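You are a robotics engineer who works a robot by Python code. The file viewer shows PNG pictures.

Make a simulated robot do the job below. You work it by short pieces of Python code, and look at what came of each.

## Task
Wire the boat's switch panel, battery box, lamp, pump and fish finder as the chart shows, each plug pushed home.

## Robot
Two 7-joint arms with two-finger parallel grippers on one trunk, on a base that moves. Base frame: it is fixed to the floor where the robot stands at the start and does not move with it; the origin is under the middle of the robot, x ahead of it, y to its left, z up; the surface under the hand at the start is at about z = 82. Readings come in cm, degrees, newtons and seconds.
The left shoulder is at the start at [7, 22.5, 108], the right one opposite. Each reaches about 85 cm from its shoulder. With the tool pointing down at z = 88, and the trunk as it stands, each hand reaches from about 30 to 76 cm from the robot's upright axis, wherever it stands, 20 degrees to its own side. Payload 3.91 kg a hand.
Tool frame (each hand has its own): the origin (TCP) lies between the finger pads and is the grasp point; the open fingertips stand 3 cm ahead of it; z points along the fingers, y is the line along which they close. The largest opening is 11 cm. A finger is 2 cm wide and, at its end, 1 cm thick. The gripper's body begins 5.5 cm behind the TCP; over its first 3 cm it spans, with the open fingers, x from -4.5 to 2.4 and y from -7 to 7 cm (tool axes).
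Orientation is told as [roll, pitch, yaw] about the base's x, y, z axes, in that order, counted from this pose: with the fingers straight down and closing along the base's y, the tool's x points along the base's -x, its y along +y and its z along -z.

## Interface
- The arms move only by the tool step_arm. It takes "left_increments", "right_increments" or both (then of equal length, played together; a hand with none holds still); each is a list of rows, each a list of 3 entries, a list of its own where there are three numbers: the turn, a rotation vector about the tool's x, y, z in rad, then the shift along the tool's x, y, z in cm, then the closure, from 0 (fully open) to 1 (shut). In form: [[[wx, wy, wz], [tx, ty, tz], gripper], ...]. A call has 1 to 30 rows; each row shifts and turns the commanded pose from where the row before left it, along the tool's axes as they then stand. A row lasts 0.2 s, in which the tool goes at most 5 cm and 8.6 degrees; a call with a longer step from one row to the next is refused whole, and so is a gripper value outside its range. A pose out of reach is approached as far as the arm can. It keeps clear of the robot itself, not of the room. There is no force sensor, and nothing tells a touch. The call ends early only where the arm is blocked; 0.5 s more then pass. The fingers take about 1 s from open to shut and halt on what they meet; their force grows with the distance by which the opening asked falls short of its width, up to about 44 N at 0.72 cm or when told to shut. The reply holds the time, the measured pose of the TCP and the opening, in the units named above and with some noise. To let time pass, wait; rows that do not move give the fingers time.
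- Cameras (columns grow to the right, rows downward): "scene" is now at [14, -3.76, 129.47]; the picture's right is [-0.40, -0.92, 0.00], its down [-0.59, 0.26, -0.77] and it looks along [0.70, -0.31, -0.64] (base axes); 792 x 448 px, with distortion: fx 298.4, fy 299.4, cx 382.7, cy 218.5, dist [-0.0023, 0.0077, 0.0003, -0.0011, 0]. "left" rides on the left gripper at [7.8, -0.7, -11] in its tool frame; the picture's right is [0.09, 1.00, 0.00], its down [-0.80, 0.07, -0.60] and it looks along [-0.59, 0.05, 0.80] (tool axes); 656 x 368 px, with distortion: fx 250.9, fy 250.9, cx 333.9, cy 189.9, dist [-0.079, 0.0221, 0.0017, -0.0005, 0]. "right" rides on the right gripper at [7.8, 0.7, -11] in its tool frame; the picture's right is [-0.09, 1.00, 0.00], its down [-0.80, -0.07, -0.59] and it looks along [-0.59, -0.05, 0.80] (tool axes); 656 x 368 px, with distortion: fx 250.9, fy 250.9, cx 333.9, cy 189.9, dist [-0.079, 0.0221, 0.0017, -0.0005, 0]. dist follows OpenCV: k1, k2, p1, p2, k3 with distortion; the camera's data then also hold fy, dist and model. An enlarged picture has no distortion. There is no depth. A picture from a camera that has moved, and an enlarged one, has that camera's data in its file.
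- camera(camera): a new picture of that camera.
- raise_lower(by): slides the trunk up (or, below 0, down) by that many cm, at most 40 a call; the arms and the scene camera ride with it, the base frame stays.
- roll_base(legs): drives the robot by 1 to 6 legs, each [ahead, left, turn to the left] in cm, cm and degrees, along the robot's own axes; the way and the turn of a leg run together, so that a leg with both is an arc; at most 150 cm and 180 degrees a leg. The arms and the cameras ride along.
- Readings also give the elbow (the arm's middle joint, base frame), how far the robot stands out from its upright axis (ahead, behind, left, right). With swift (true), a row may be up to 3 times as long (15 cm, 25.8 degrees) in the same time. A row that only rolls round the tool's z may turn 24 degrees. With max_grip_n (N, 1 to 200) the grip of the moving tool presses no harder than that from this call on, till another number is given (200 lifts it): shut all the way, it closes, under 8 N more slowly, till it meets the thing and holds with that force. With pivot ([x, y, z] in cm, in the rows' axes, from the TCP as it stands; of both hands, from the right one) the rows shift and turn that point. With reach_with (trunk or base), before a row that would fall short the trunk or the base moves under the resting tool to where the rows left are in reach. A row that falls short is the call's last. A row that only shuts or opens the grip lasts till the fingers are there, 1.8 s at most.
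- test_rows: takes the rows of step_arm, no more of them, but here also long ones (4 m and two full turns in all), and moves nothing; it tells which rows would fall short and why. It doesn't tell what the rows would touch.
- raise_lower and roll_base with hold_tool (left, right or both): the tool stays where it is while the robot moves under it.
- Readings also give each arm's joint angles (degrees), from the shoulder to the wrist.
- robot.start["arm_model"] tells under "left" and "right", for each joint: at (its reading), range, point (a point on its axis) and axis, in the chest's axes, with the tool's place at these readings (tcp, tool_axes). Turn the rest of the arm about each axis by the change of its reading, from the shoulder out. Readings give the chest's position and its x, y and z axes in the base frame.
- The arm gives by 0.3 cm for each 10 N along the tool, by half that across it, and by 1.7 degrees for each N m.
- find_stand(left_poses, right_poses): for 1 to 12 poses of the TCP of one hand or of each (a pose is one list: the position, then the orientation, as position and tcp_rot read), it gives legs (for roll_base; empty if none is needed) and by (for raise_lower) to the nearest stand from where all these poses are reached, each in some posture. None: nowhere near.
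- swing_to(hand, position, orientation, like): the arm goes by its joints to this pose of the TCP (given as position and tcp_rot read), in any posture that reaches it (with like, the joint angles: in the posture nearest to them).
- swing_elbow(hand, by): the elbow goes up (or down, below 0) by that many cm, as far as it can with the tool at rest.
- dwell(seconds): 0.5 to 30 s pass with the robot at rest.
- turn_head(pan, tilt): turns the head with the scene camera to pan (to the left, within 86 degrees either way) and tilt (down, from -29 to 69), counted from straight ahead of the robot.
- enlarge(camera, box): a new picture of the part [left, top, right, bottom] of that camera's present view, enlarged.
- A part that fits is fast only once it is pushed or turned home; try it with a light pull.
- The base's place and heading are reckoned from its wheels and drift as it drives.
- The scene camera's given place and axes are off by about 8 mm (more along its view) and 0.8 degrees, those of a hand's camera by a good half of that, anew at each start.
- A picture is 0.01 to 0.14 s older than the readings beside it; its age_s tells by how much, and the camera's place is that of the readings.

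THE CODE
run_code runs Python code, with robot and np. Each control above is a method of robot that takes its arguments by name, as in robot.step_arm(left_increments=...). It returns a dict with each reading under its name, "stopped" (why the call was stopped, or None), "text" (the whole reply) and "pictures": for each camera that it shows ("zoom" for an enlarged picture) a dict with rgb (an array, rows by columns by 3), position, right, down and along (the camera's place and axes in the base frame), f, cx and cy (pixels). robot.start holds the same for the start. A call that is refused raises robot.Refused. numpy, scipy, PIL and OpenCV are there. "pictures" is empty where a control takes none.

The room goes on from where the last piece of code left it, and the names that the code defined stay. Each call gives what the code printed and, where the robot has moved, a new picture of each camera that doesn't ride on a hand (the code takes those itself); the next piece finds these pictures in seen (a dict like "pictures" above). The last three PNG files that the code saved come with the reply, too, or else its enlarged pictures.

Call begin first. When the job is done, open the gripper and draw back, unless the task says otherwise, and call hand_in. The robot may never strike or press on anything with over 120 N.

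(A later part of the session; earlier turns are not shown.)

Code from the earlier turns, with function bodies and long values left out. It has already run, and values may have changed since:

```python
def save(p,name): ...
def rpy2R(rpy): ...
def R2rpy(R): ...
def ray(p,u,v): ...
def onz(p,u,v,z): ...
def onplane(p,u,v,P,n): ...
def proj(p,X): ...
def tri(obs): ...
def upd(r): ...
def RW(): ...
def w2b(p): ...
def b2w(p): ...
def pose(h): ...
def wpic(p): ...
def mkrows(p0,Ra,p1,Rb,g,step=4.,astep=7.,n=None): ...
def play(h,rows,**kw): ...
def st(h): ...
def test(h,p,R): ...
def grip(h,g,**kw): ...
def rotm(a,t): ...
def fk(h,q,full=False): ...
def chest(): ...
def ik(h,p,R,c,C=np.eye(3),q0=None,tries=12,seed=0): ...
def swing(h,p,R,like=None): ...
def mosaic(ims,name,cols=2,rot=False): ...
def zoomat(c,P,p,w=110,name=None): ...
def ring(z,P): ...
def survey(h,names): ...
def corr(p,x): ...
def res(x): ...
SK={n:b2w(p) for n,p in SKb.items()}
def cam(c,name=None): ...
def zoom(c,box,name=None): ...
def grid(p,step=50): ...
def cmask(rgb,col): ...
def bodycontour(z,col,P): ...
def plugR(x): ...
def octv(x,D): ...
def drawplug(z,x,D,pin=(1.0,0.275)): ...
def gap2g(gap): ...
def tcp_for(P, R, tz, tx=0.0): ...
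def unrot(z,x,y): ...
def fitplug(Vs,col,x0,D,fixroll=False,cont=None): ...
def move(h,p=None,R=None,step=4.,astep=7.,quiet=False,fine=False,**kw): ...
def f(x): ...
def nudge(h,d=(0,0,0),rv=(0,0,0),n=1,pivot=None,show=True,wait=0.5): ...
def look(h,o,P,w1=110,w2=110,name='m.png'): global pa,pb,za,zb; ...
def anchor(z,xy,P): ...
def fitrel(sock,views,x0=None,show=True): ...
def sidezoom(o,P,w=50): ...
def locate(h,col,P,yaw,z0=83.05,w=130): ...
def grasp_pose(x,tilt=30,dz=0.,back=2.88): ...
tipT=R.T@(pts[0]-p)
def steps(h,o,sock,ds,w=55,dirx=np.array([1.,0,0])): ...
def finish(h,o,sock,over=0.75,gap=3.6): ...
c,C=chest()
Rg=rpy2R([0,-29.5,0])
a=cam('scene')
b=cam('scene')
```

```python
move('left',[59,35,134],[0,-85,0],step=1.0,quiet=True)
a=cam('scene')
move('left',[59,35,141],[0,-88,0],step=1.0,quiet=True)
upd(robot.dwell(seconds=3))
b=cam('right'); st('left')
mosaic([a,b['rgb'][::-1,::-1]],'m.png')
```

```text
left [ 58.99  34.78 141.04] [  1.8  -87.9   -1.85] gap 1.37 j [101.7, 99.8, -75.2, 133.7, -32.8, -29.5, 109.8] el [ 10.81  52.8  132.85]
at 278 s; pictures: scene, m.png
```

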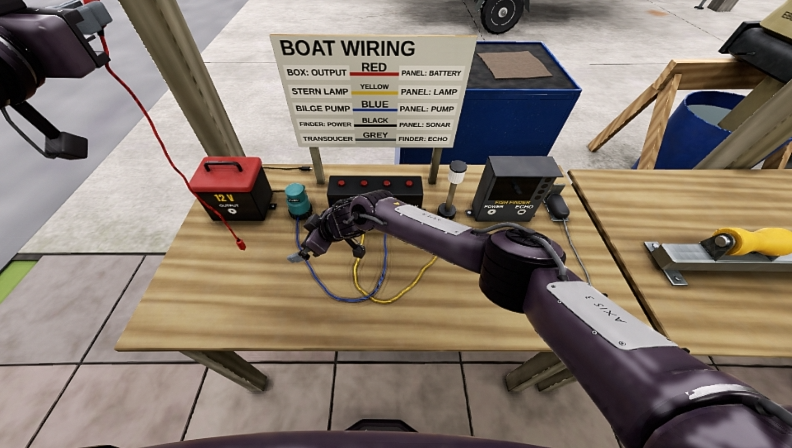

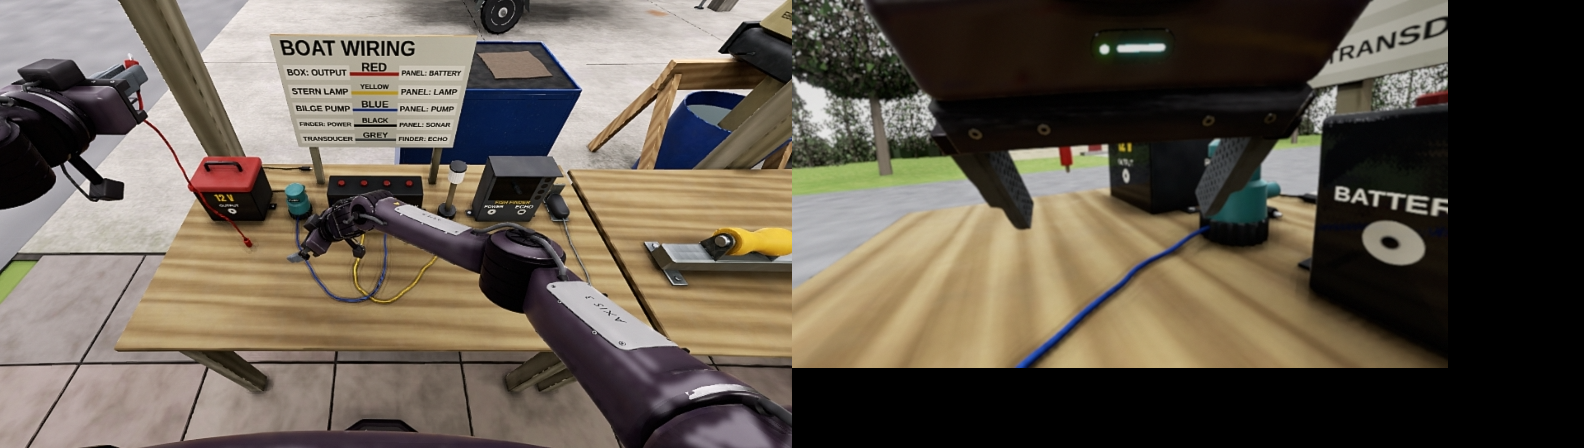

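```python
move('right',[61,2,95],[0,-45,70],quiet=True)
move('left',[56,27,140],[0,-88,0],step=1.0,quiet=True)
upd(robot.dwell(seconds=2))
move('left',[54,30,136],[0,-88,0],step=1.0,quiet=True)
move('left',[53,41,128],[0,-80,15],step=1.5,quiet=True)
a=cam('scene')
move('left',[54,48,115],[0,-60,20],step=1.5,quiet=True)
b=cam('scene')
move('left',[60,50,103],[0,-40,10],step=1.5,quiet=True)
mosaic([a,b],'m.png')
```

```text
clock: 294.2
left_position: [85.2, 5.86, 137.32]
left_tcp_rot: [-1.7, -87.9, -46.7]
left_finger_gap: 1.37
left_joint angles: [26.4, 29.0, 28.6, 144.3, -85.3, -52.2, 95.0]
left_elbow: [73.35, 32.54, 110.59]
left hand out of reach, approached as far as the arm can: row 5 (row 5: joint 4, 5 at its end (1 is at the shoulder); short by 0.8 cm and 0.0 degrees)
right_position: [68.88, -16.88, 94.79]
right_tcp_rot: [-0.1, -44.9, 21.7]
right_finger_gap: 10.99
right_joint angles: [60.3, 32.1, -82.4, 84.0, -37.4, -1.8, 57.1]
right_elbow: [23.27, -23.61, 119.98]
left joints allow a turn about the tool's z of: [260.0, -80.0]
trunk travel left (down, up): [-82.5, 11.5]
robot x, y, heading: [31.09, 23.27, -49.3]
stands out: [61.9, 26.5, 45.5, 43.9]
chest position: [31.91, 23.0, 132.85]
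chest axes: [[0.6513, -0.7588, -0.0038], [0.7588, 0.6513, -0.0008], [0.003, -0.0024, 1.0]]
head pan, tilt: [0.0, 49.9]
left [ 54.8   28.98 137.32] [ -2.5  -88.     2.45] gap 1.37 j [26.4, 29.0, 28.6, 144.3, -85.3, -52.2, 95.0] el [ 26.96  37.81 110.59]
  err 1.85 0.1
at 305 s; pictures: scene, m.png
```

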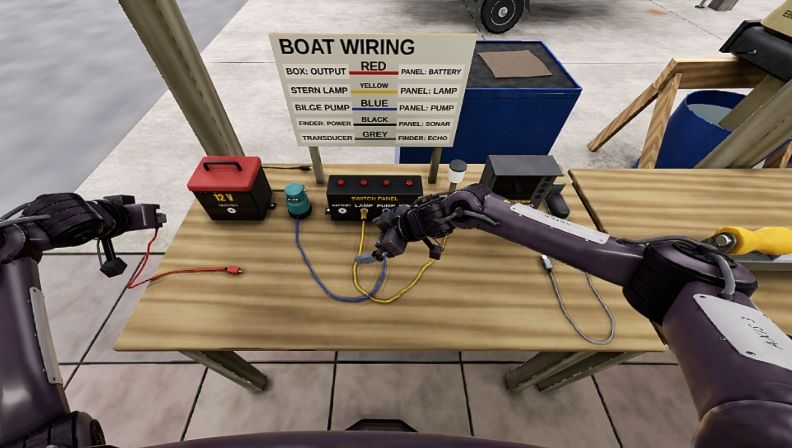

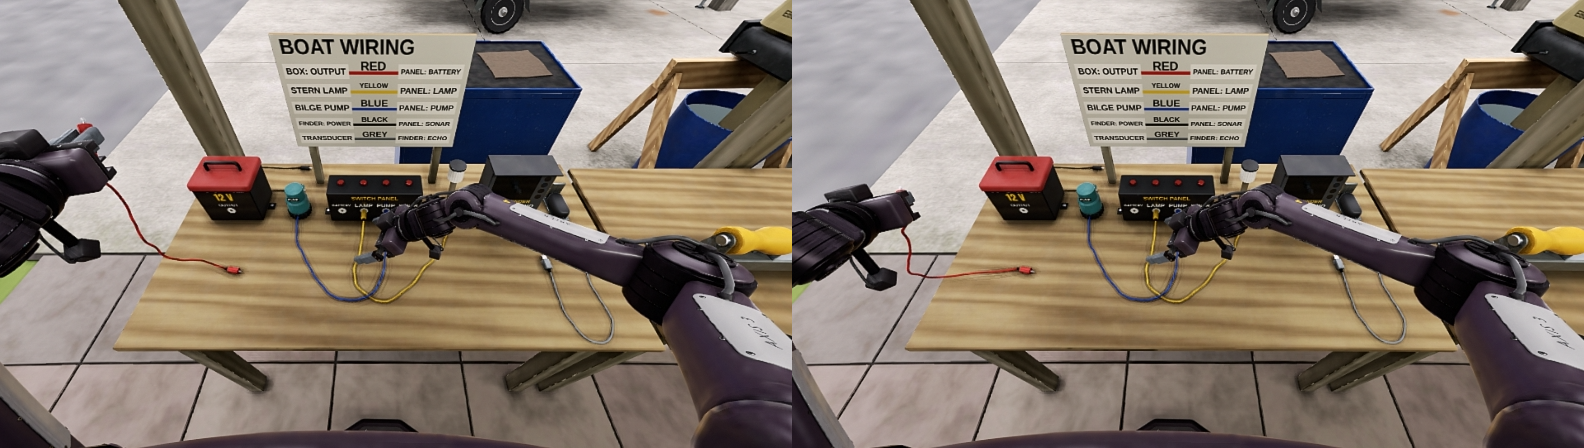

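```python
st('left')
r=upd(robot.swing_elbow(hand='left',by=20)); st('left')
```

```text
left [ 60.2   49.83 102.99] [  0.1  -39.8    9.95] gap 1.37 j [7.5, 29.6, 33.5, 94.7, -69.5, -54.3, 56.4] el [ 18.61  38.44 107.89]
left [ 60.4   49.94 103.  ] [  0.1  -39.8    9.95] gap 1.37 j [-9.3, 80.5, -0.5, 99.1, -41.1, -20.4, 97.2] el [ 15.06  52.58 127.55]
at 307 s; pictures: scene
```

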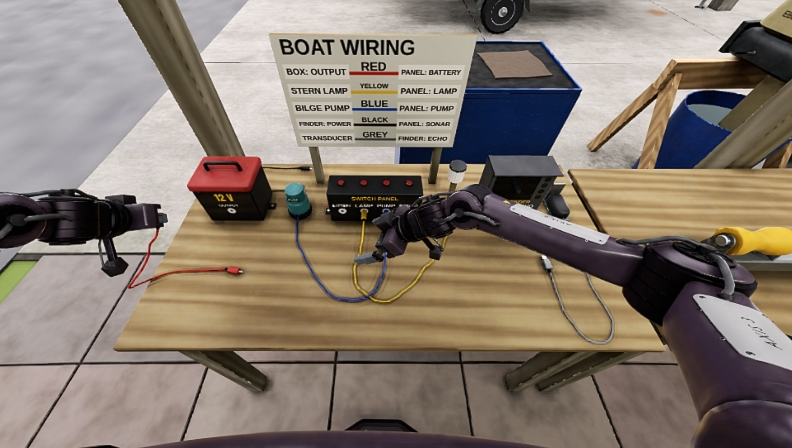

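```python
move('right',[62,12,95],[0,-45,72],quiet=True)
move('right',[64,19,90.5],[0,-45,70],quiet=True)
Rg=rpy2R([0,-28,0])
move('left',SK['out']+[-5,0,5]-Rg@tipT,Rg,step=2.)
move('left',SK['out']+[-3,0,0.5]-Rg@tipT,Rg,step=2.,quiet=True)
move('left',SK['out']+[-1.1,0,0]-Rg@tipT,Rg,step=1)
look('left','right',SK['out']+[-1.2,0,0],120,70)
```

```text
left [67.59 43.62 94.85] [ -0.   -28.1    0.05] gap 1.37 j [31.9, 52.0, -25.0, 71.2, -58.0, -30.0, 73.1] el [ 25.35  45.65 117.88]
  err 0.35 0.11
left [69.7  44.22 90.32] [ -0.2  -27.9   -0.05] gap 1.37 j [35.6, 46.2, -29.0, 58.9, -51.0, -28.2, 64.1] el [ 27.89  43.54 116.49]
  err 0.4 0.25
left [72.   43.77 89.99] [ -0.1  -27.9   -0.05] gap 1.37 j [40.8, 42.2, -30.8, 51.0, -49.6, -28.2, 60.1] el [ 30.01  42.09 116.74]
  err 0.28 0.16
at 316 s; pictures: scene, m.png
```

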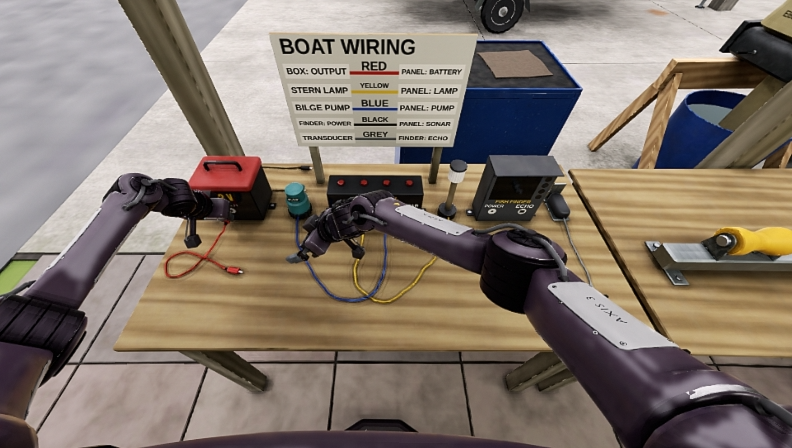

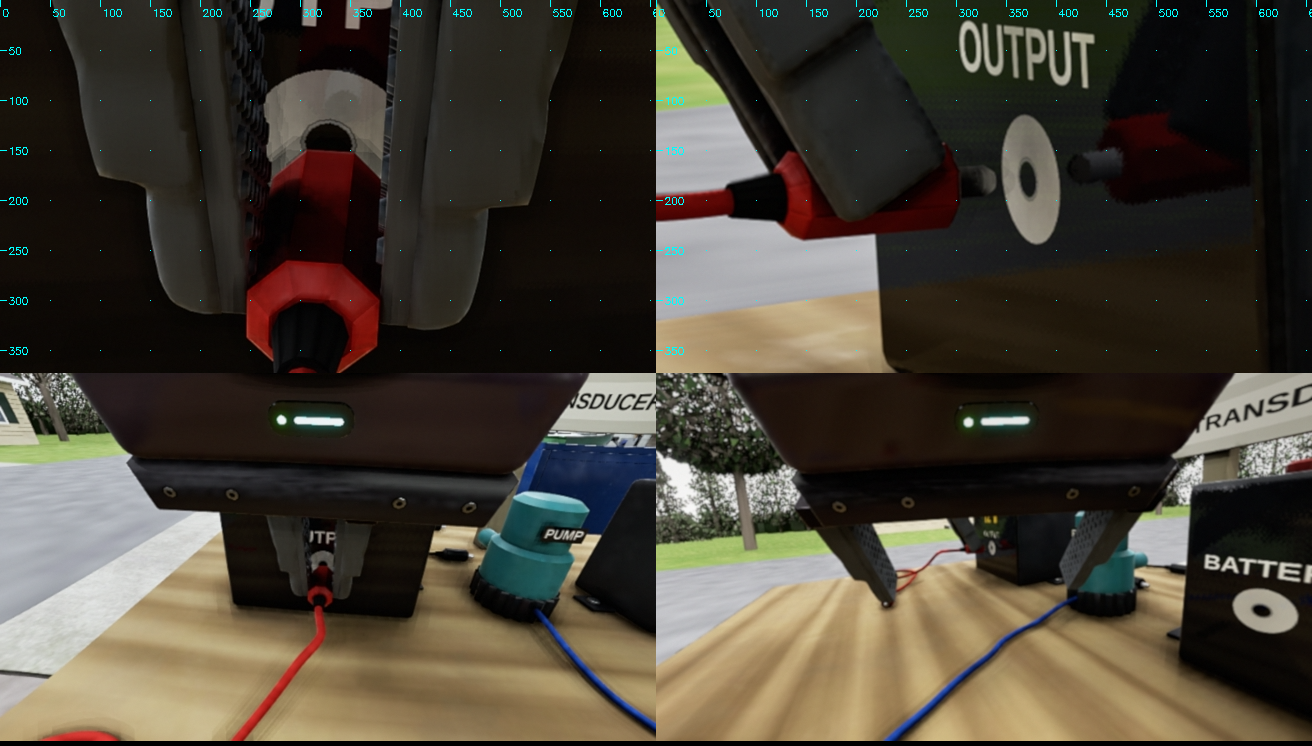

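```python
nudge('left',[0.45,0.06,-0.09],n=2)
look('left','right',SK['out']+[-1.0,0,0],110,50)
```

```text
left moved [ 0.37 -0.02 -0.07] [ 0.09 -0.    0.05] at [72.37 43.75 89.92] [  0.   -27.9   -0.05] 1.37
at 317 s; pictures: scene, m.png
```

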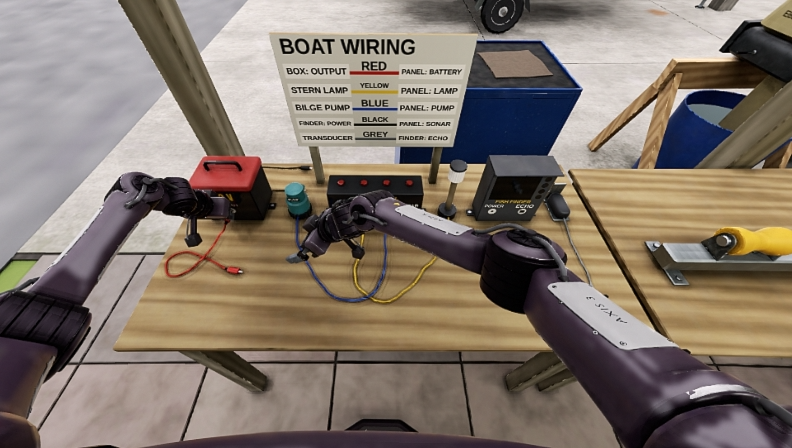

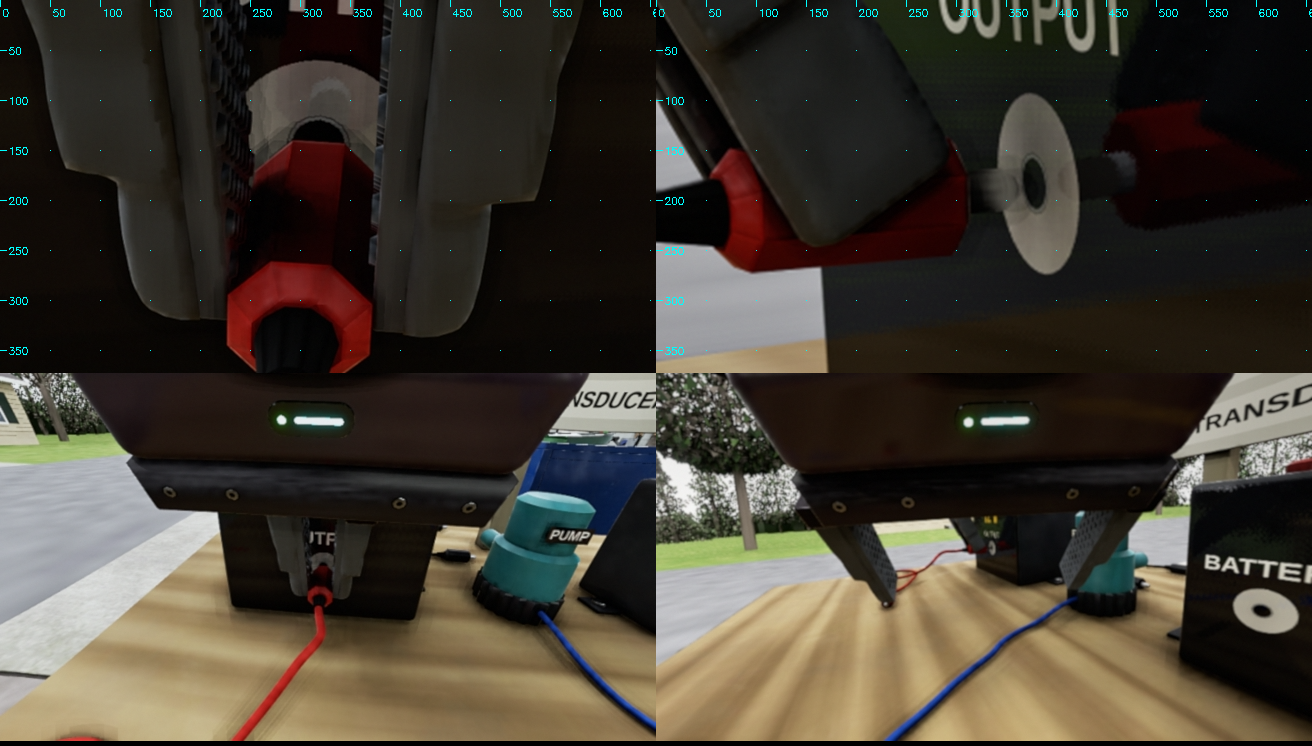

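```python
nudge('left',[0.05,0.05,0])
steps('left','right','out',[0.45,0.45],w=50);
```

```text
left moved [ 0.1   0.08 -0.07] [-0.09  0.   -0.05] at [72.47 43.83 89.85] [ -0.1  -27.9   -0.05] 1.37
left moved [0.34 0.11 0.  ] [ 0.   0.2 -0. ] at [72.81 43.95 89.85] [ -0.1  -27.7   -0.05] 1.37
left moved [ 0.31 -0.05  0.05] [-0.09  0.4  -0.05] at [73.12 43.89 89.9 ] [ -0.2  -27.3   -0.05] 1.37
at 320 s; pictures: scene, m.png
```

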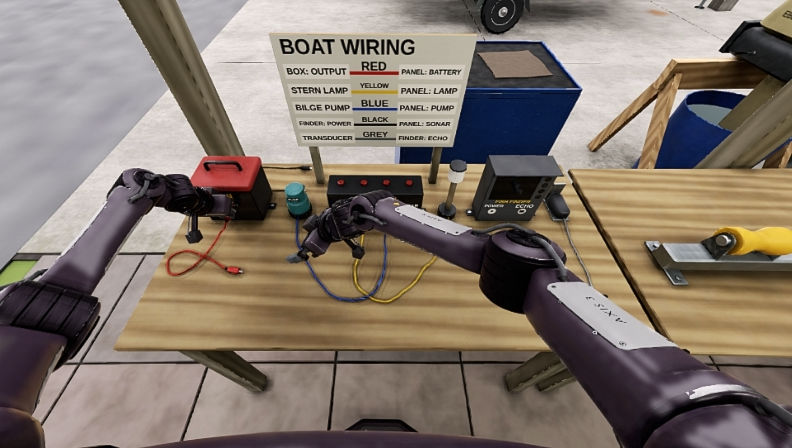

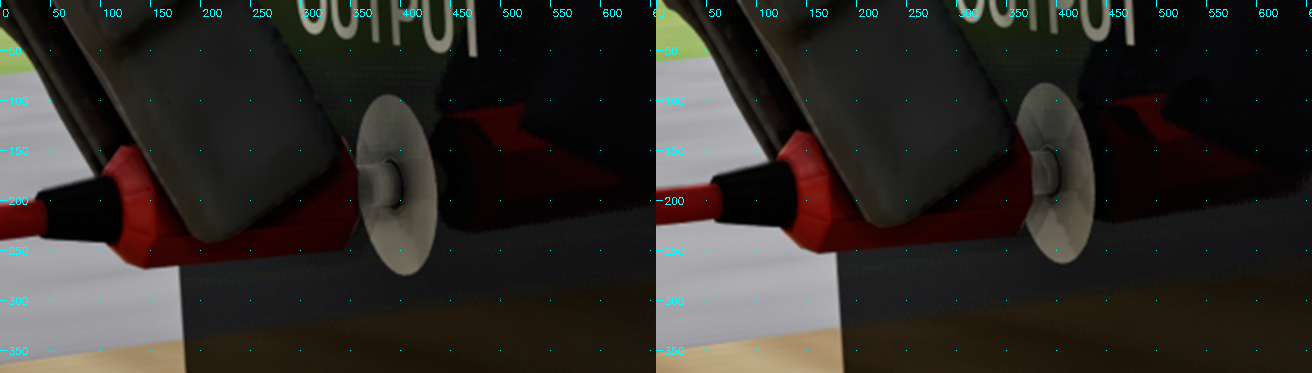

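```python
steps('left','right','out',[0.4,0.25,0.2,0.2],w=50);
```

```text
left moved [0.15 0.02 0.09] [-0.09  0.3  -0.25] at [73.27 43.91 89.99] [ -0.3  -27.    -0.25] 1.37
left moved [ 0.36 -0.04 -0.2 ] [-0.  -0.1 -0. ] at [73.63 43.87 89.79] [ -0.3  -27.1   -0.25] 1.37
left moved [0.01 0.01 0.01] [ 0.  -0.   0.1] at [73.64 43.88 89.8 ] [ -0.3  -27.1   -0.15] 1.37
left moved [0.01 0.   0.01] [ 0.   0.3 -0.1] at [73.66 43.88 89.81] [ -0.3  -26.8   -0.25] 1.37
at 325 s; pictures: scene, m.png
```

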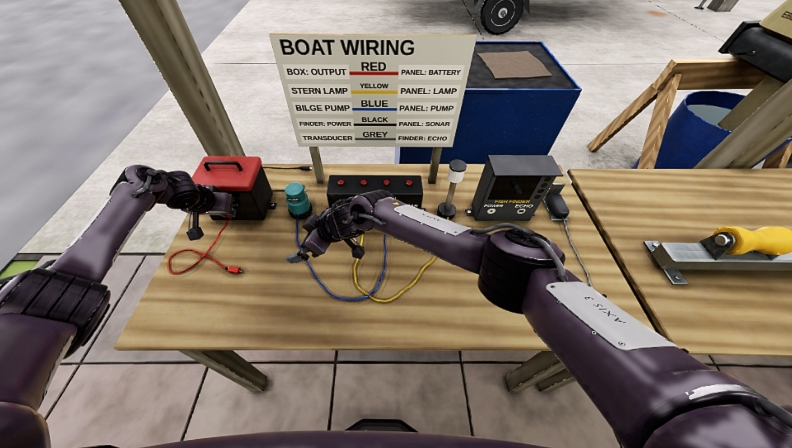

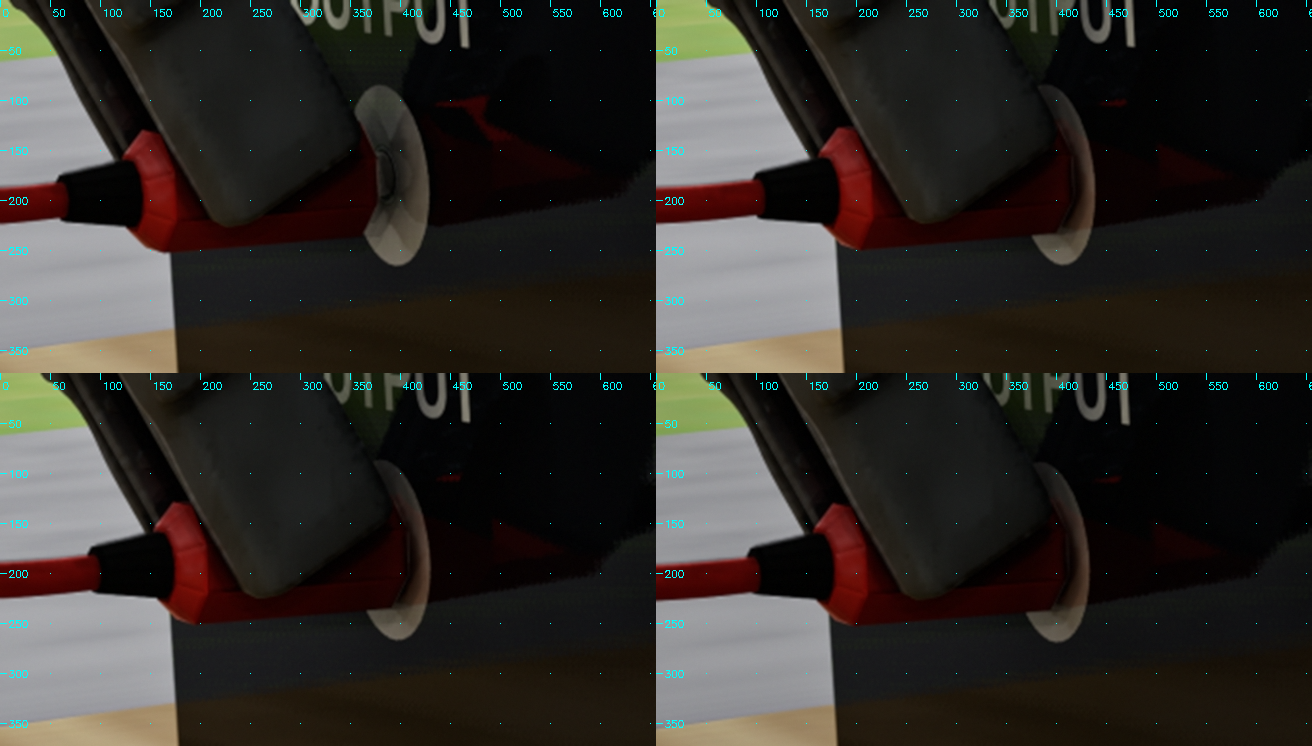

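```python
finish('left','right','out')
move('right',[60,-12,96],[0,-45,70],quiet=True)
move('left',[60,42,98],[0,-25,-20],quiet=True)
r=upd(robot.swing_elbow(hand='left',by=8)); st('left')
move('left',[58,38,93],[0,-10,-90])
sc=cam('scene'); 
xr,im,p=locate('left','red',onz(sc,234,270,83.05),-100,w=150)
mosaic([im,p],'m2.png',rot=True)
```

```text
left moved [-0.05 -0.02 -0.06] [ 0.09 -1.    0.35] at [73.61 43.85 89.75] [ -0.2  -27.8    0.05] 1.37
left moved [0.03 0.02 0.03] [ 0.   0.6 -0.4] at [73.64 43.88 89.78] [ -0.2  -27.2   -0.35] 1.37
left moved [-0.02 -0.01 -0.02] [-0.09 -0.4   0.15] at [73.62 43.87 89.76] [ -0.3  -27.6   -0.15] 1.37
left gap 3.56
left moved [-2.53 -0.1   4.58] [0. 0. 0.] at [71.18 43.92 94.41] [  0.2  -27.7    0.05] 3.56
left [59.92 41.95 97.97] [ -0.   -25.2  -20.05] gap 3.56 j [53.8, 76.3, -67.1, 90.8, -52.3, -4.4, 79.9] el [ 21.25  51.18 128.73]
left [58.11 38.05 92.83] [  0.    -9.8  -89.95] gap 3.56 j [67.2, 58.0, -81.5, 70.7, -73.4, 2.0, 11.7] el [ 30.1   46.66 126.56]
  err 0.21 0.21
red [  59.09   37.88   83.05 -101.66    0.      0.  ] res 1.6
at 342 s; pictures: scene, m.png, m2.png
```

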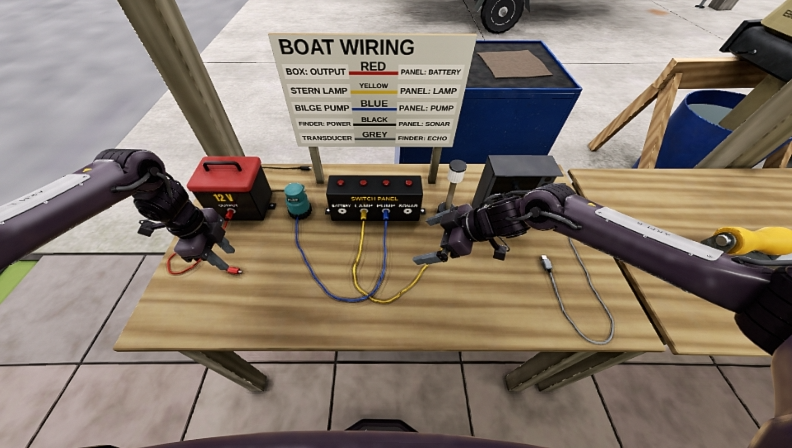

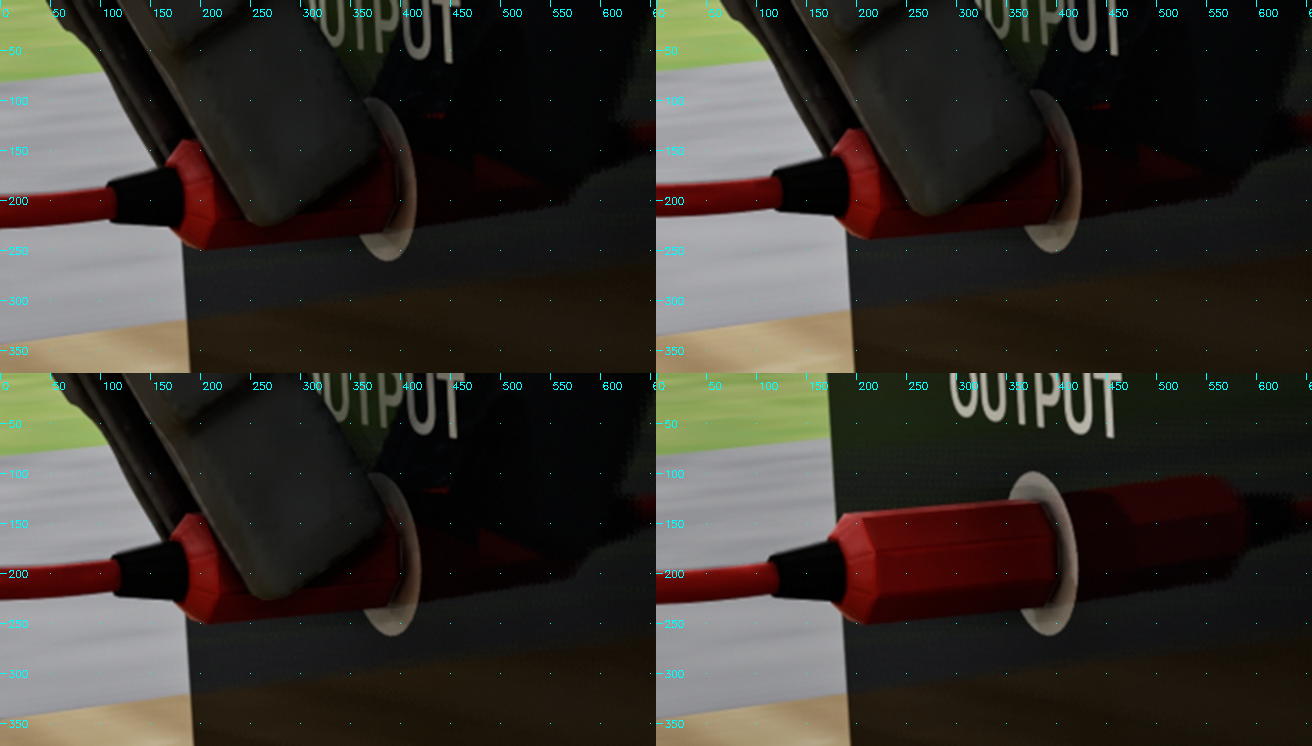

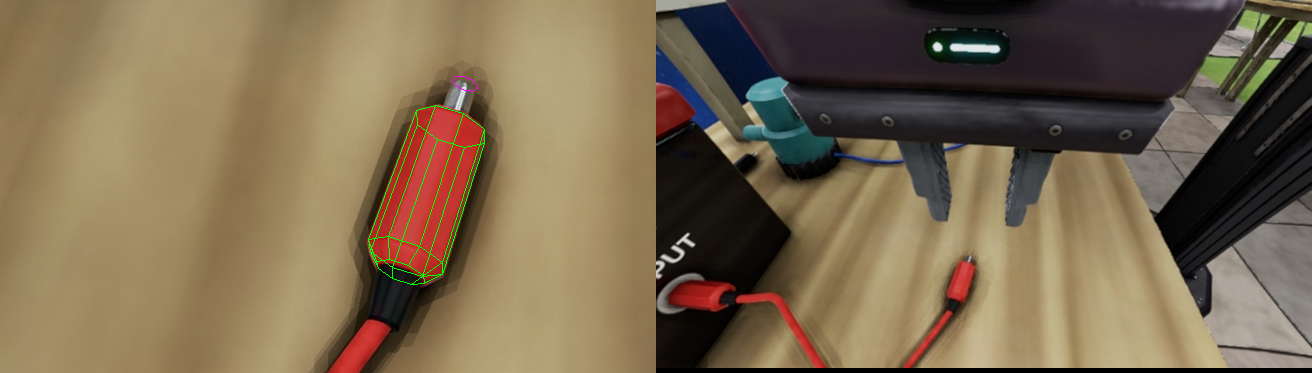

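```python
grip('left',gap2g(4.5))
pg,Rg=grasp_pose(xr); print(pg)
move('left',pg+[0,0,3.5],Rg,quiet=True)
move('left',pg+[0,0,0.8],Rg)
pa=cam('left'); za=zoomat('left',xr[:3]+[0,1.5,0.5],pa,140)
mosaic([grid(za['rgb'][::-1,::-1]),pa['rgb'][::-1,::-1]],'m.png')
```

```text
left gap 4.58
[59.71 40.91 85.48]
left [59.78 40.81 86.04] [   0.    -29.8  -101.45] gap 4.58 j [68.3, 30.6, -125.6, 16.6, -58.5, 64.7, -11.2] el [ 38.23  36.47 122.41]
  err 0.27 0.29
at 346 s; pictures: scene, m.png
```

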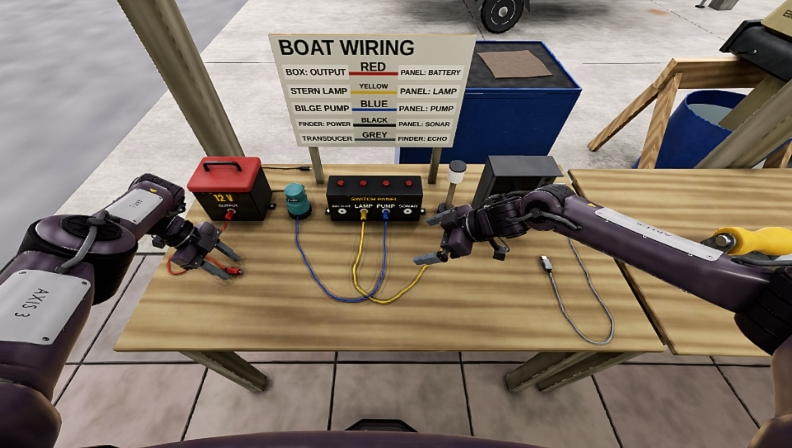

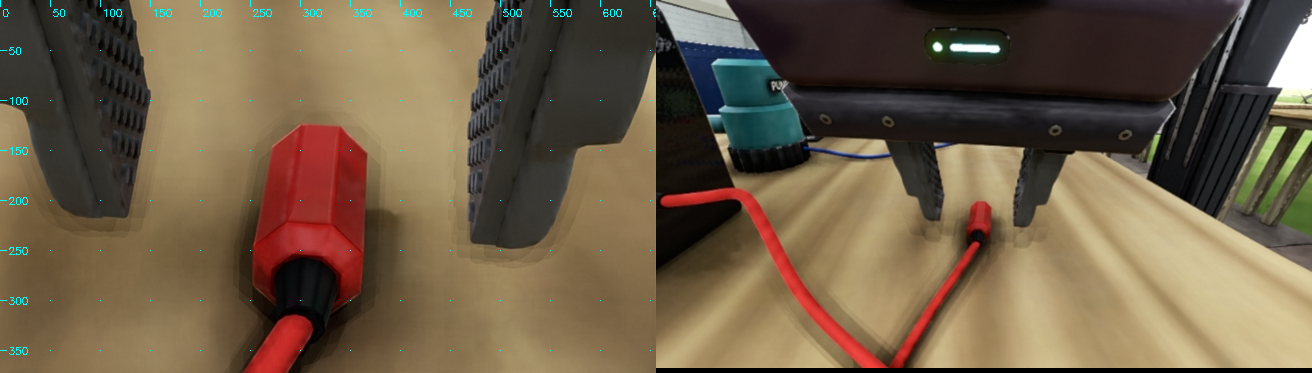

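```python
nudge('left',[0.0,0.05,-0.6],n=2)
grip('left',1.0); upd(robot.dwell(seconds=0.5)); st('left')
nudge('left',[0,-2,3.5],n=3)
p,R=pose('left'); pa=cam('left'); za=zoomat('left',p+R@np.array([0,0,2.7]),pa,140)
move('left',[57,30,92],[0,-30,-80],step=2,quiet=True); a=zoom('scene',[140,190,410,340])
move('left',[58,19,93],[0,-30,-50],step=2,quiet=True); b=zoom('scene',[140,190,410,340])
mosaic([grid(za['rgb'][::-1,::-1]),cam('left')['rgb'][::-1,::-1],a,b],'m.png')
```

```text
left moved [-0.18  0.04 -0.52] [-0.1   0.02 -0.  ] at [59.6  40.85 85.52] [   0.    -29.9  -101.45] 4.58
left gap 1.32
left [59.62 40.81 85.65] [   0.2   -30.1  -101.65] gap 1.32 j [67.6, 30.4, -126.5, 16.2, -56.3, 65.6, -9.6] el [ 37.99  36.31 121.78]
left moved [ 0.1  -1.76  3.4 ] [0. 0. 0.] at [59.72 39.06 89.05] [   0.2   -30.1  -101.65] 1.32
left [56.8  29.64 92.07] [  0.1  -30.2  -80.25] gap 1.32 j [57.6, 62.5, -77.2, 81.1, -58.2, 15.4, 26.2] el [ 27.54  48.23 125.45]
  err 0.41 0.3
left [58.36 19.2  93.09] [ -0.2  -29.9  -49.85] gap 1.32 j [51.9, 58.4, -72.9, 98.5, -46.8, -11.3, 67.1] el [ 28.03  47.31 122.76]
  err 0.42 0.21
at 357 s; pictures: scene, m.png
```

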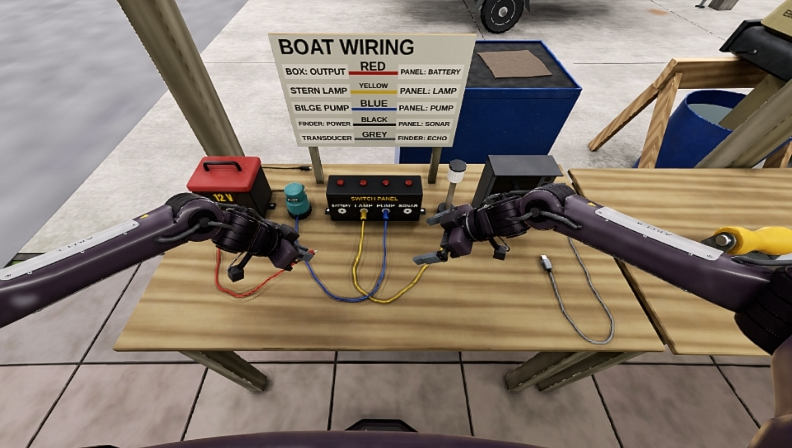

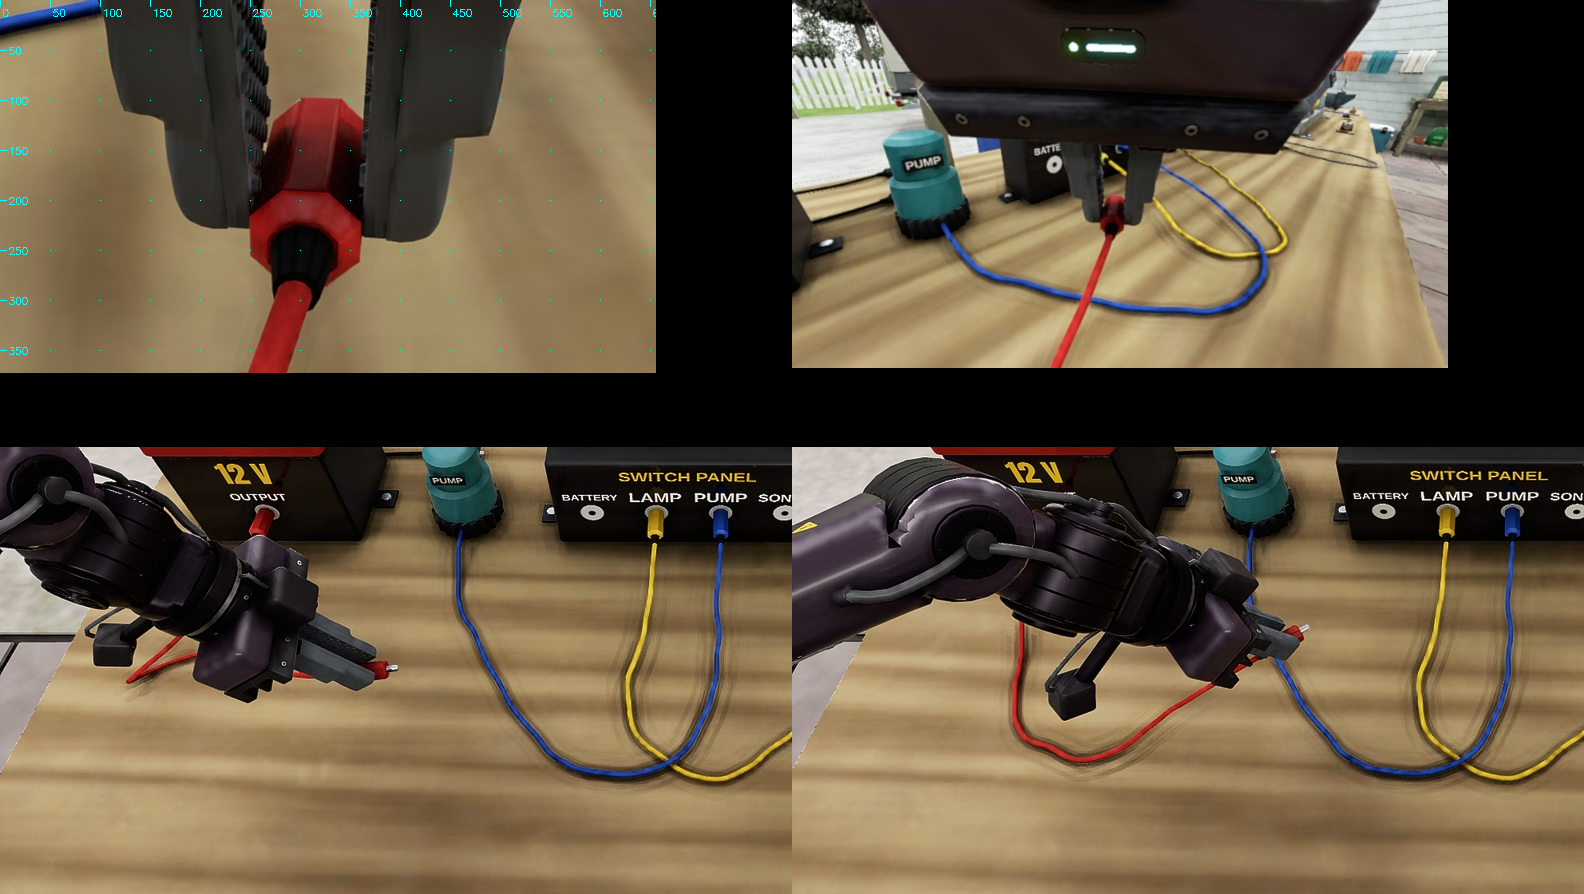

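```python
move('right',[64,-9,93],[0,-40,62],quiet=True)
Rg=rpy2R([0,-29,0])
move('left',SK['bat']+[-7,1,3]-Rg@tipT,Rg,step=2.,quiet=True)
move('left',SK['bat']+[-3,0,0.5]-Rg@tipT,Rg,step=2.,quiet=True)
move('left',SK['bat']+[-1.1,0,0]-Rg@tipT,Rg,step=1)
look('left','right',SK['bat']+[-1.2,0,0],120,70)
```

```text
left [71.54 11.57 89.78] [ -0.2  -29.2    0.55] gap 1.32 j [55.5, 24.0, -70.2, 65.5, -46.2, -42.3, 104.5] el [ 37.28  32.86 117.6 ]
  err 0.13 0.52
at 364 s; pictures: scene, m.png
```

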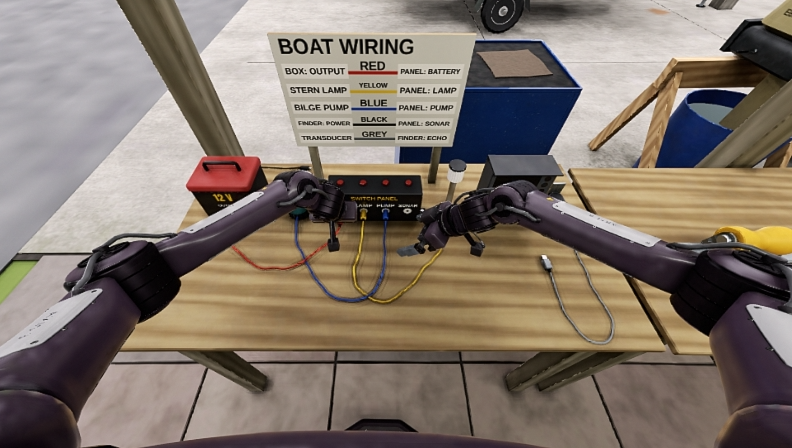

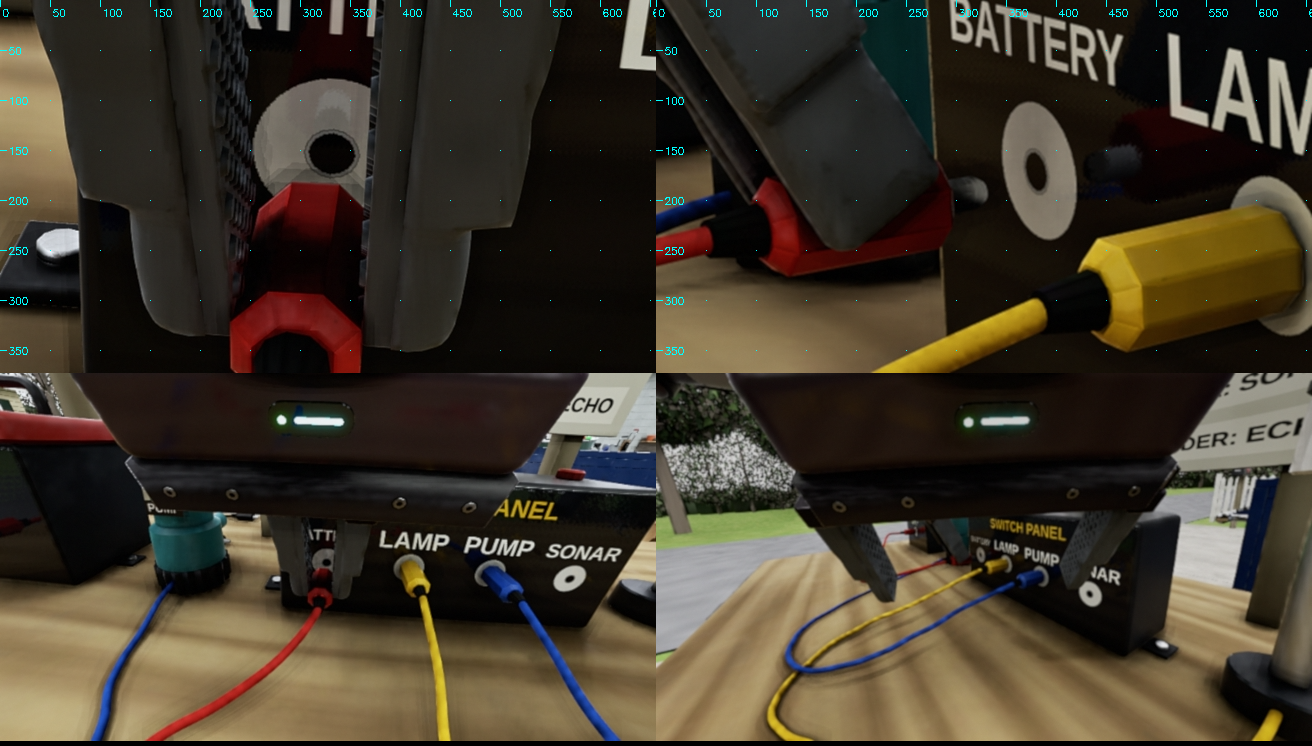

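```python
nudge('left',[0.7,-0.1,0.14],n=2)
look('left','right',SK['bat']+[-1.0,0,0],110,50)
```

```text
left moved [ 0.74 -0.22  0.24] [0. 0. 0.] at [72.27 11.35 90.02] [ -0.2  -29.2    0.55] 1.32
at 366 s; pictures: scene, m.png
```

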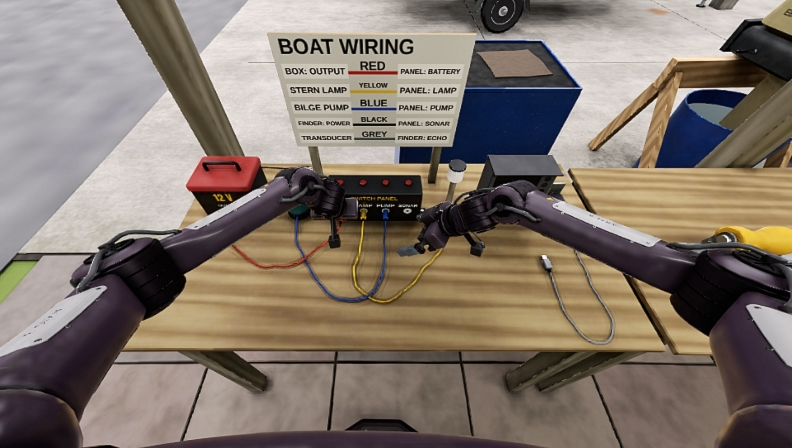

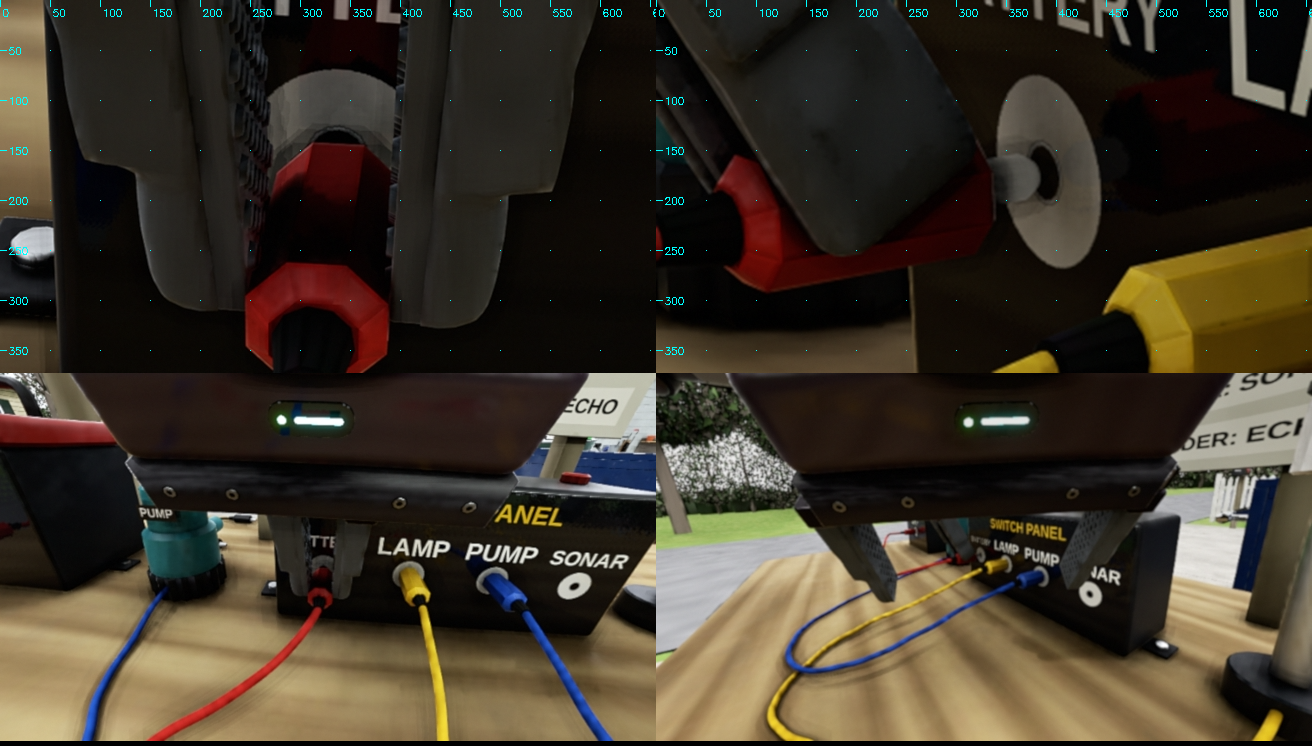

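```python
steps('left','right','bat',[[0.45,0.04,0],0.45],w=50);
```

```text
left moved [0.45 0.12 0.1 ] [0.09 0.   0.25] at [72.73 11.47 90.12] [ -0.1  -29.2    0.75] 1.32
left moved [ 0.12  0.   -0.07] [ 0.08  0.4  -0.35] at [72.85 11.47 90.05] [  0.   -28.8    0.35] 1.32
at 368 s; pictures: scene, m.png
```

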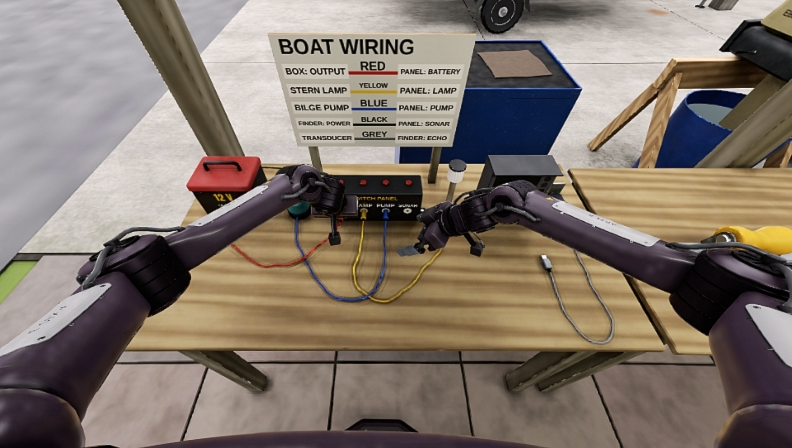

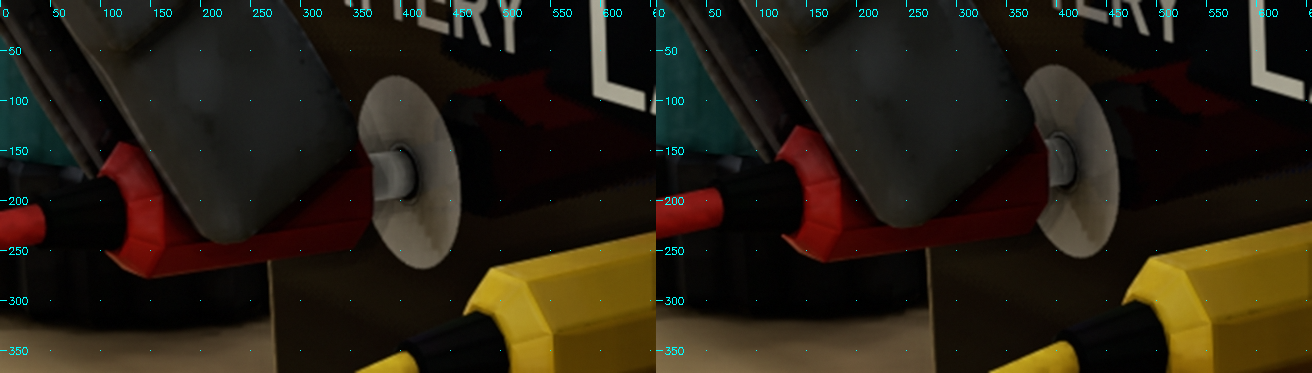

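```python
steps('left','right','bat',[0.4,0.25,0.2,0.2],w=50);
```

```text
left moved [ 0.3  -0.08  0.06] [0.09 0.2  0.05] at [73.15 11.39 90.11] [  0.1  -28.6    0.35] 1.32
left moved [ 0.21 -0.01 -0.11] [-0.17 -0.2  -0.1 ] at [73.35 11.38 90.  ] [ -0.1  -28.8    0.35] 1.32
left moved [ 0.02 -0.01  0.02] [ 0.17  0.2  -0.  ] at [73.38 11.37 90.02] [  0.1  -28.6    0.25] 1.32
left moved [0.09 0.01 0.03] [ 0.09  0.4  -0.05] at [73.47 11.39 90.05] [  0.2  -28.2    0.15] 1.31
at 373 s; pictures: scene, m.png
```

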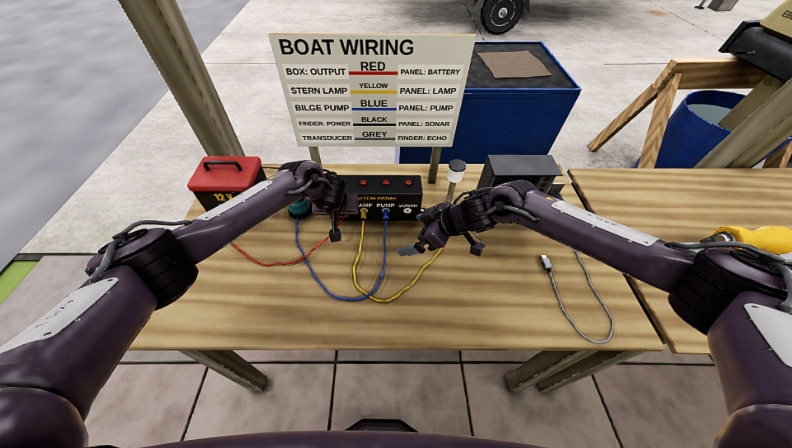

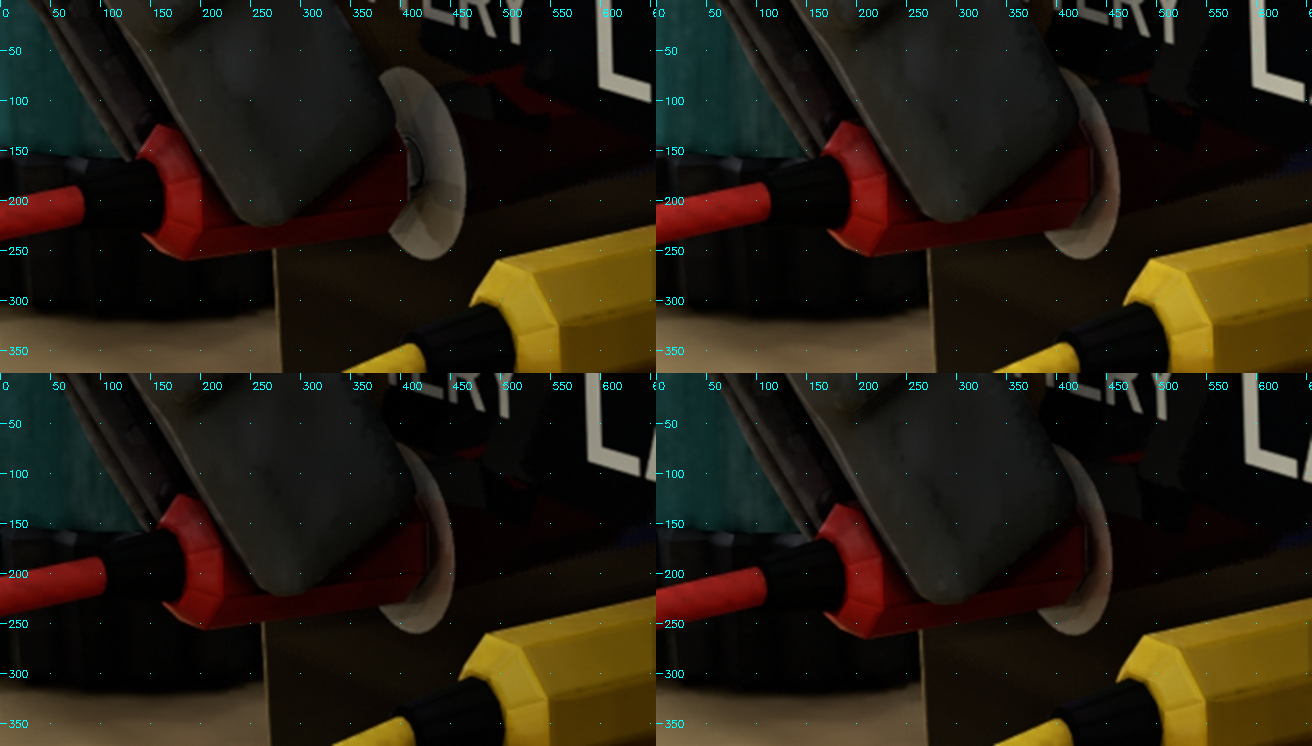

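```python
finish('left','right','bat',over=0.68,gap=3.4)
```

```text
left moved [0.09 0.18 0.03] [-0.26 -0.8   0.26] at [73.56 11.56 90.08] [ -0.1  -29.     0.55] 1.31
left moved [0.03 0.01 0.03] [ 0.08  0.4  -0.25] at [73.59 11.57 90.11] [ -0.   -28.6    0.25] 1.31
left moved [-0.02 -0.01 -0.02] [-0.09 -0.2   0.15] at [73.57 11.56 90.09] [ -0.1  -28.8    0.45] 1.31
left gap 3.45
left moved [-2.48  0.06  4.59] [0. 0. 0.] at [71.01 11.46 94.64] [ -0.1  -29.1    0.45] 3.45
at 380 s; pictures: scene, m.png
```

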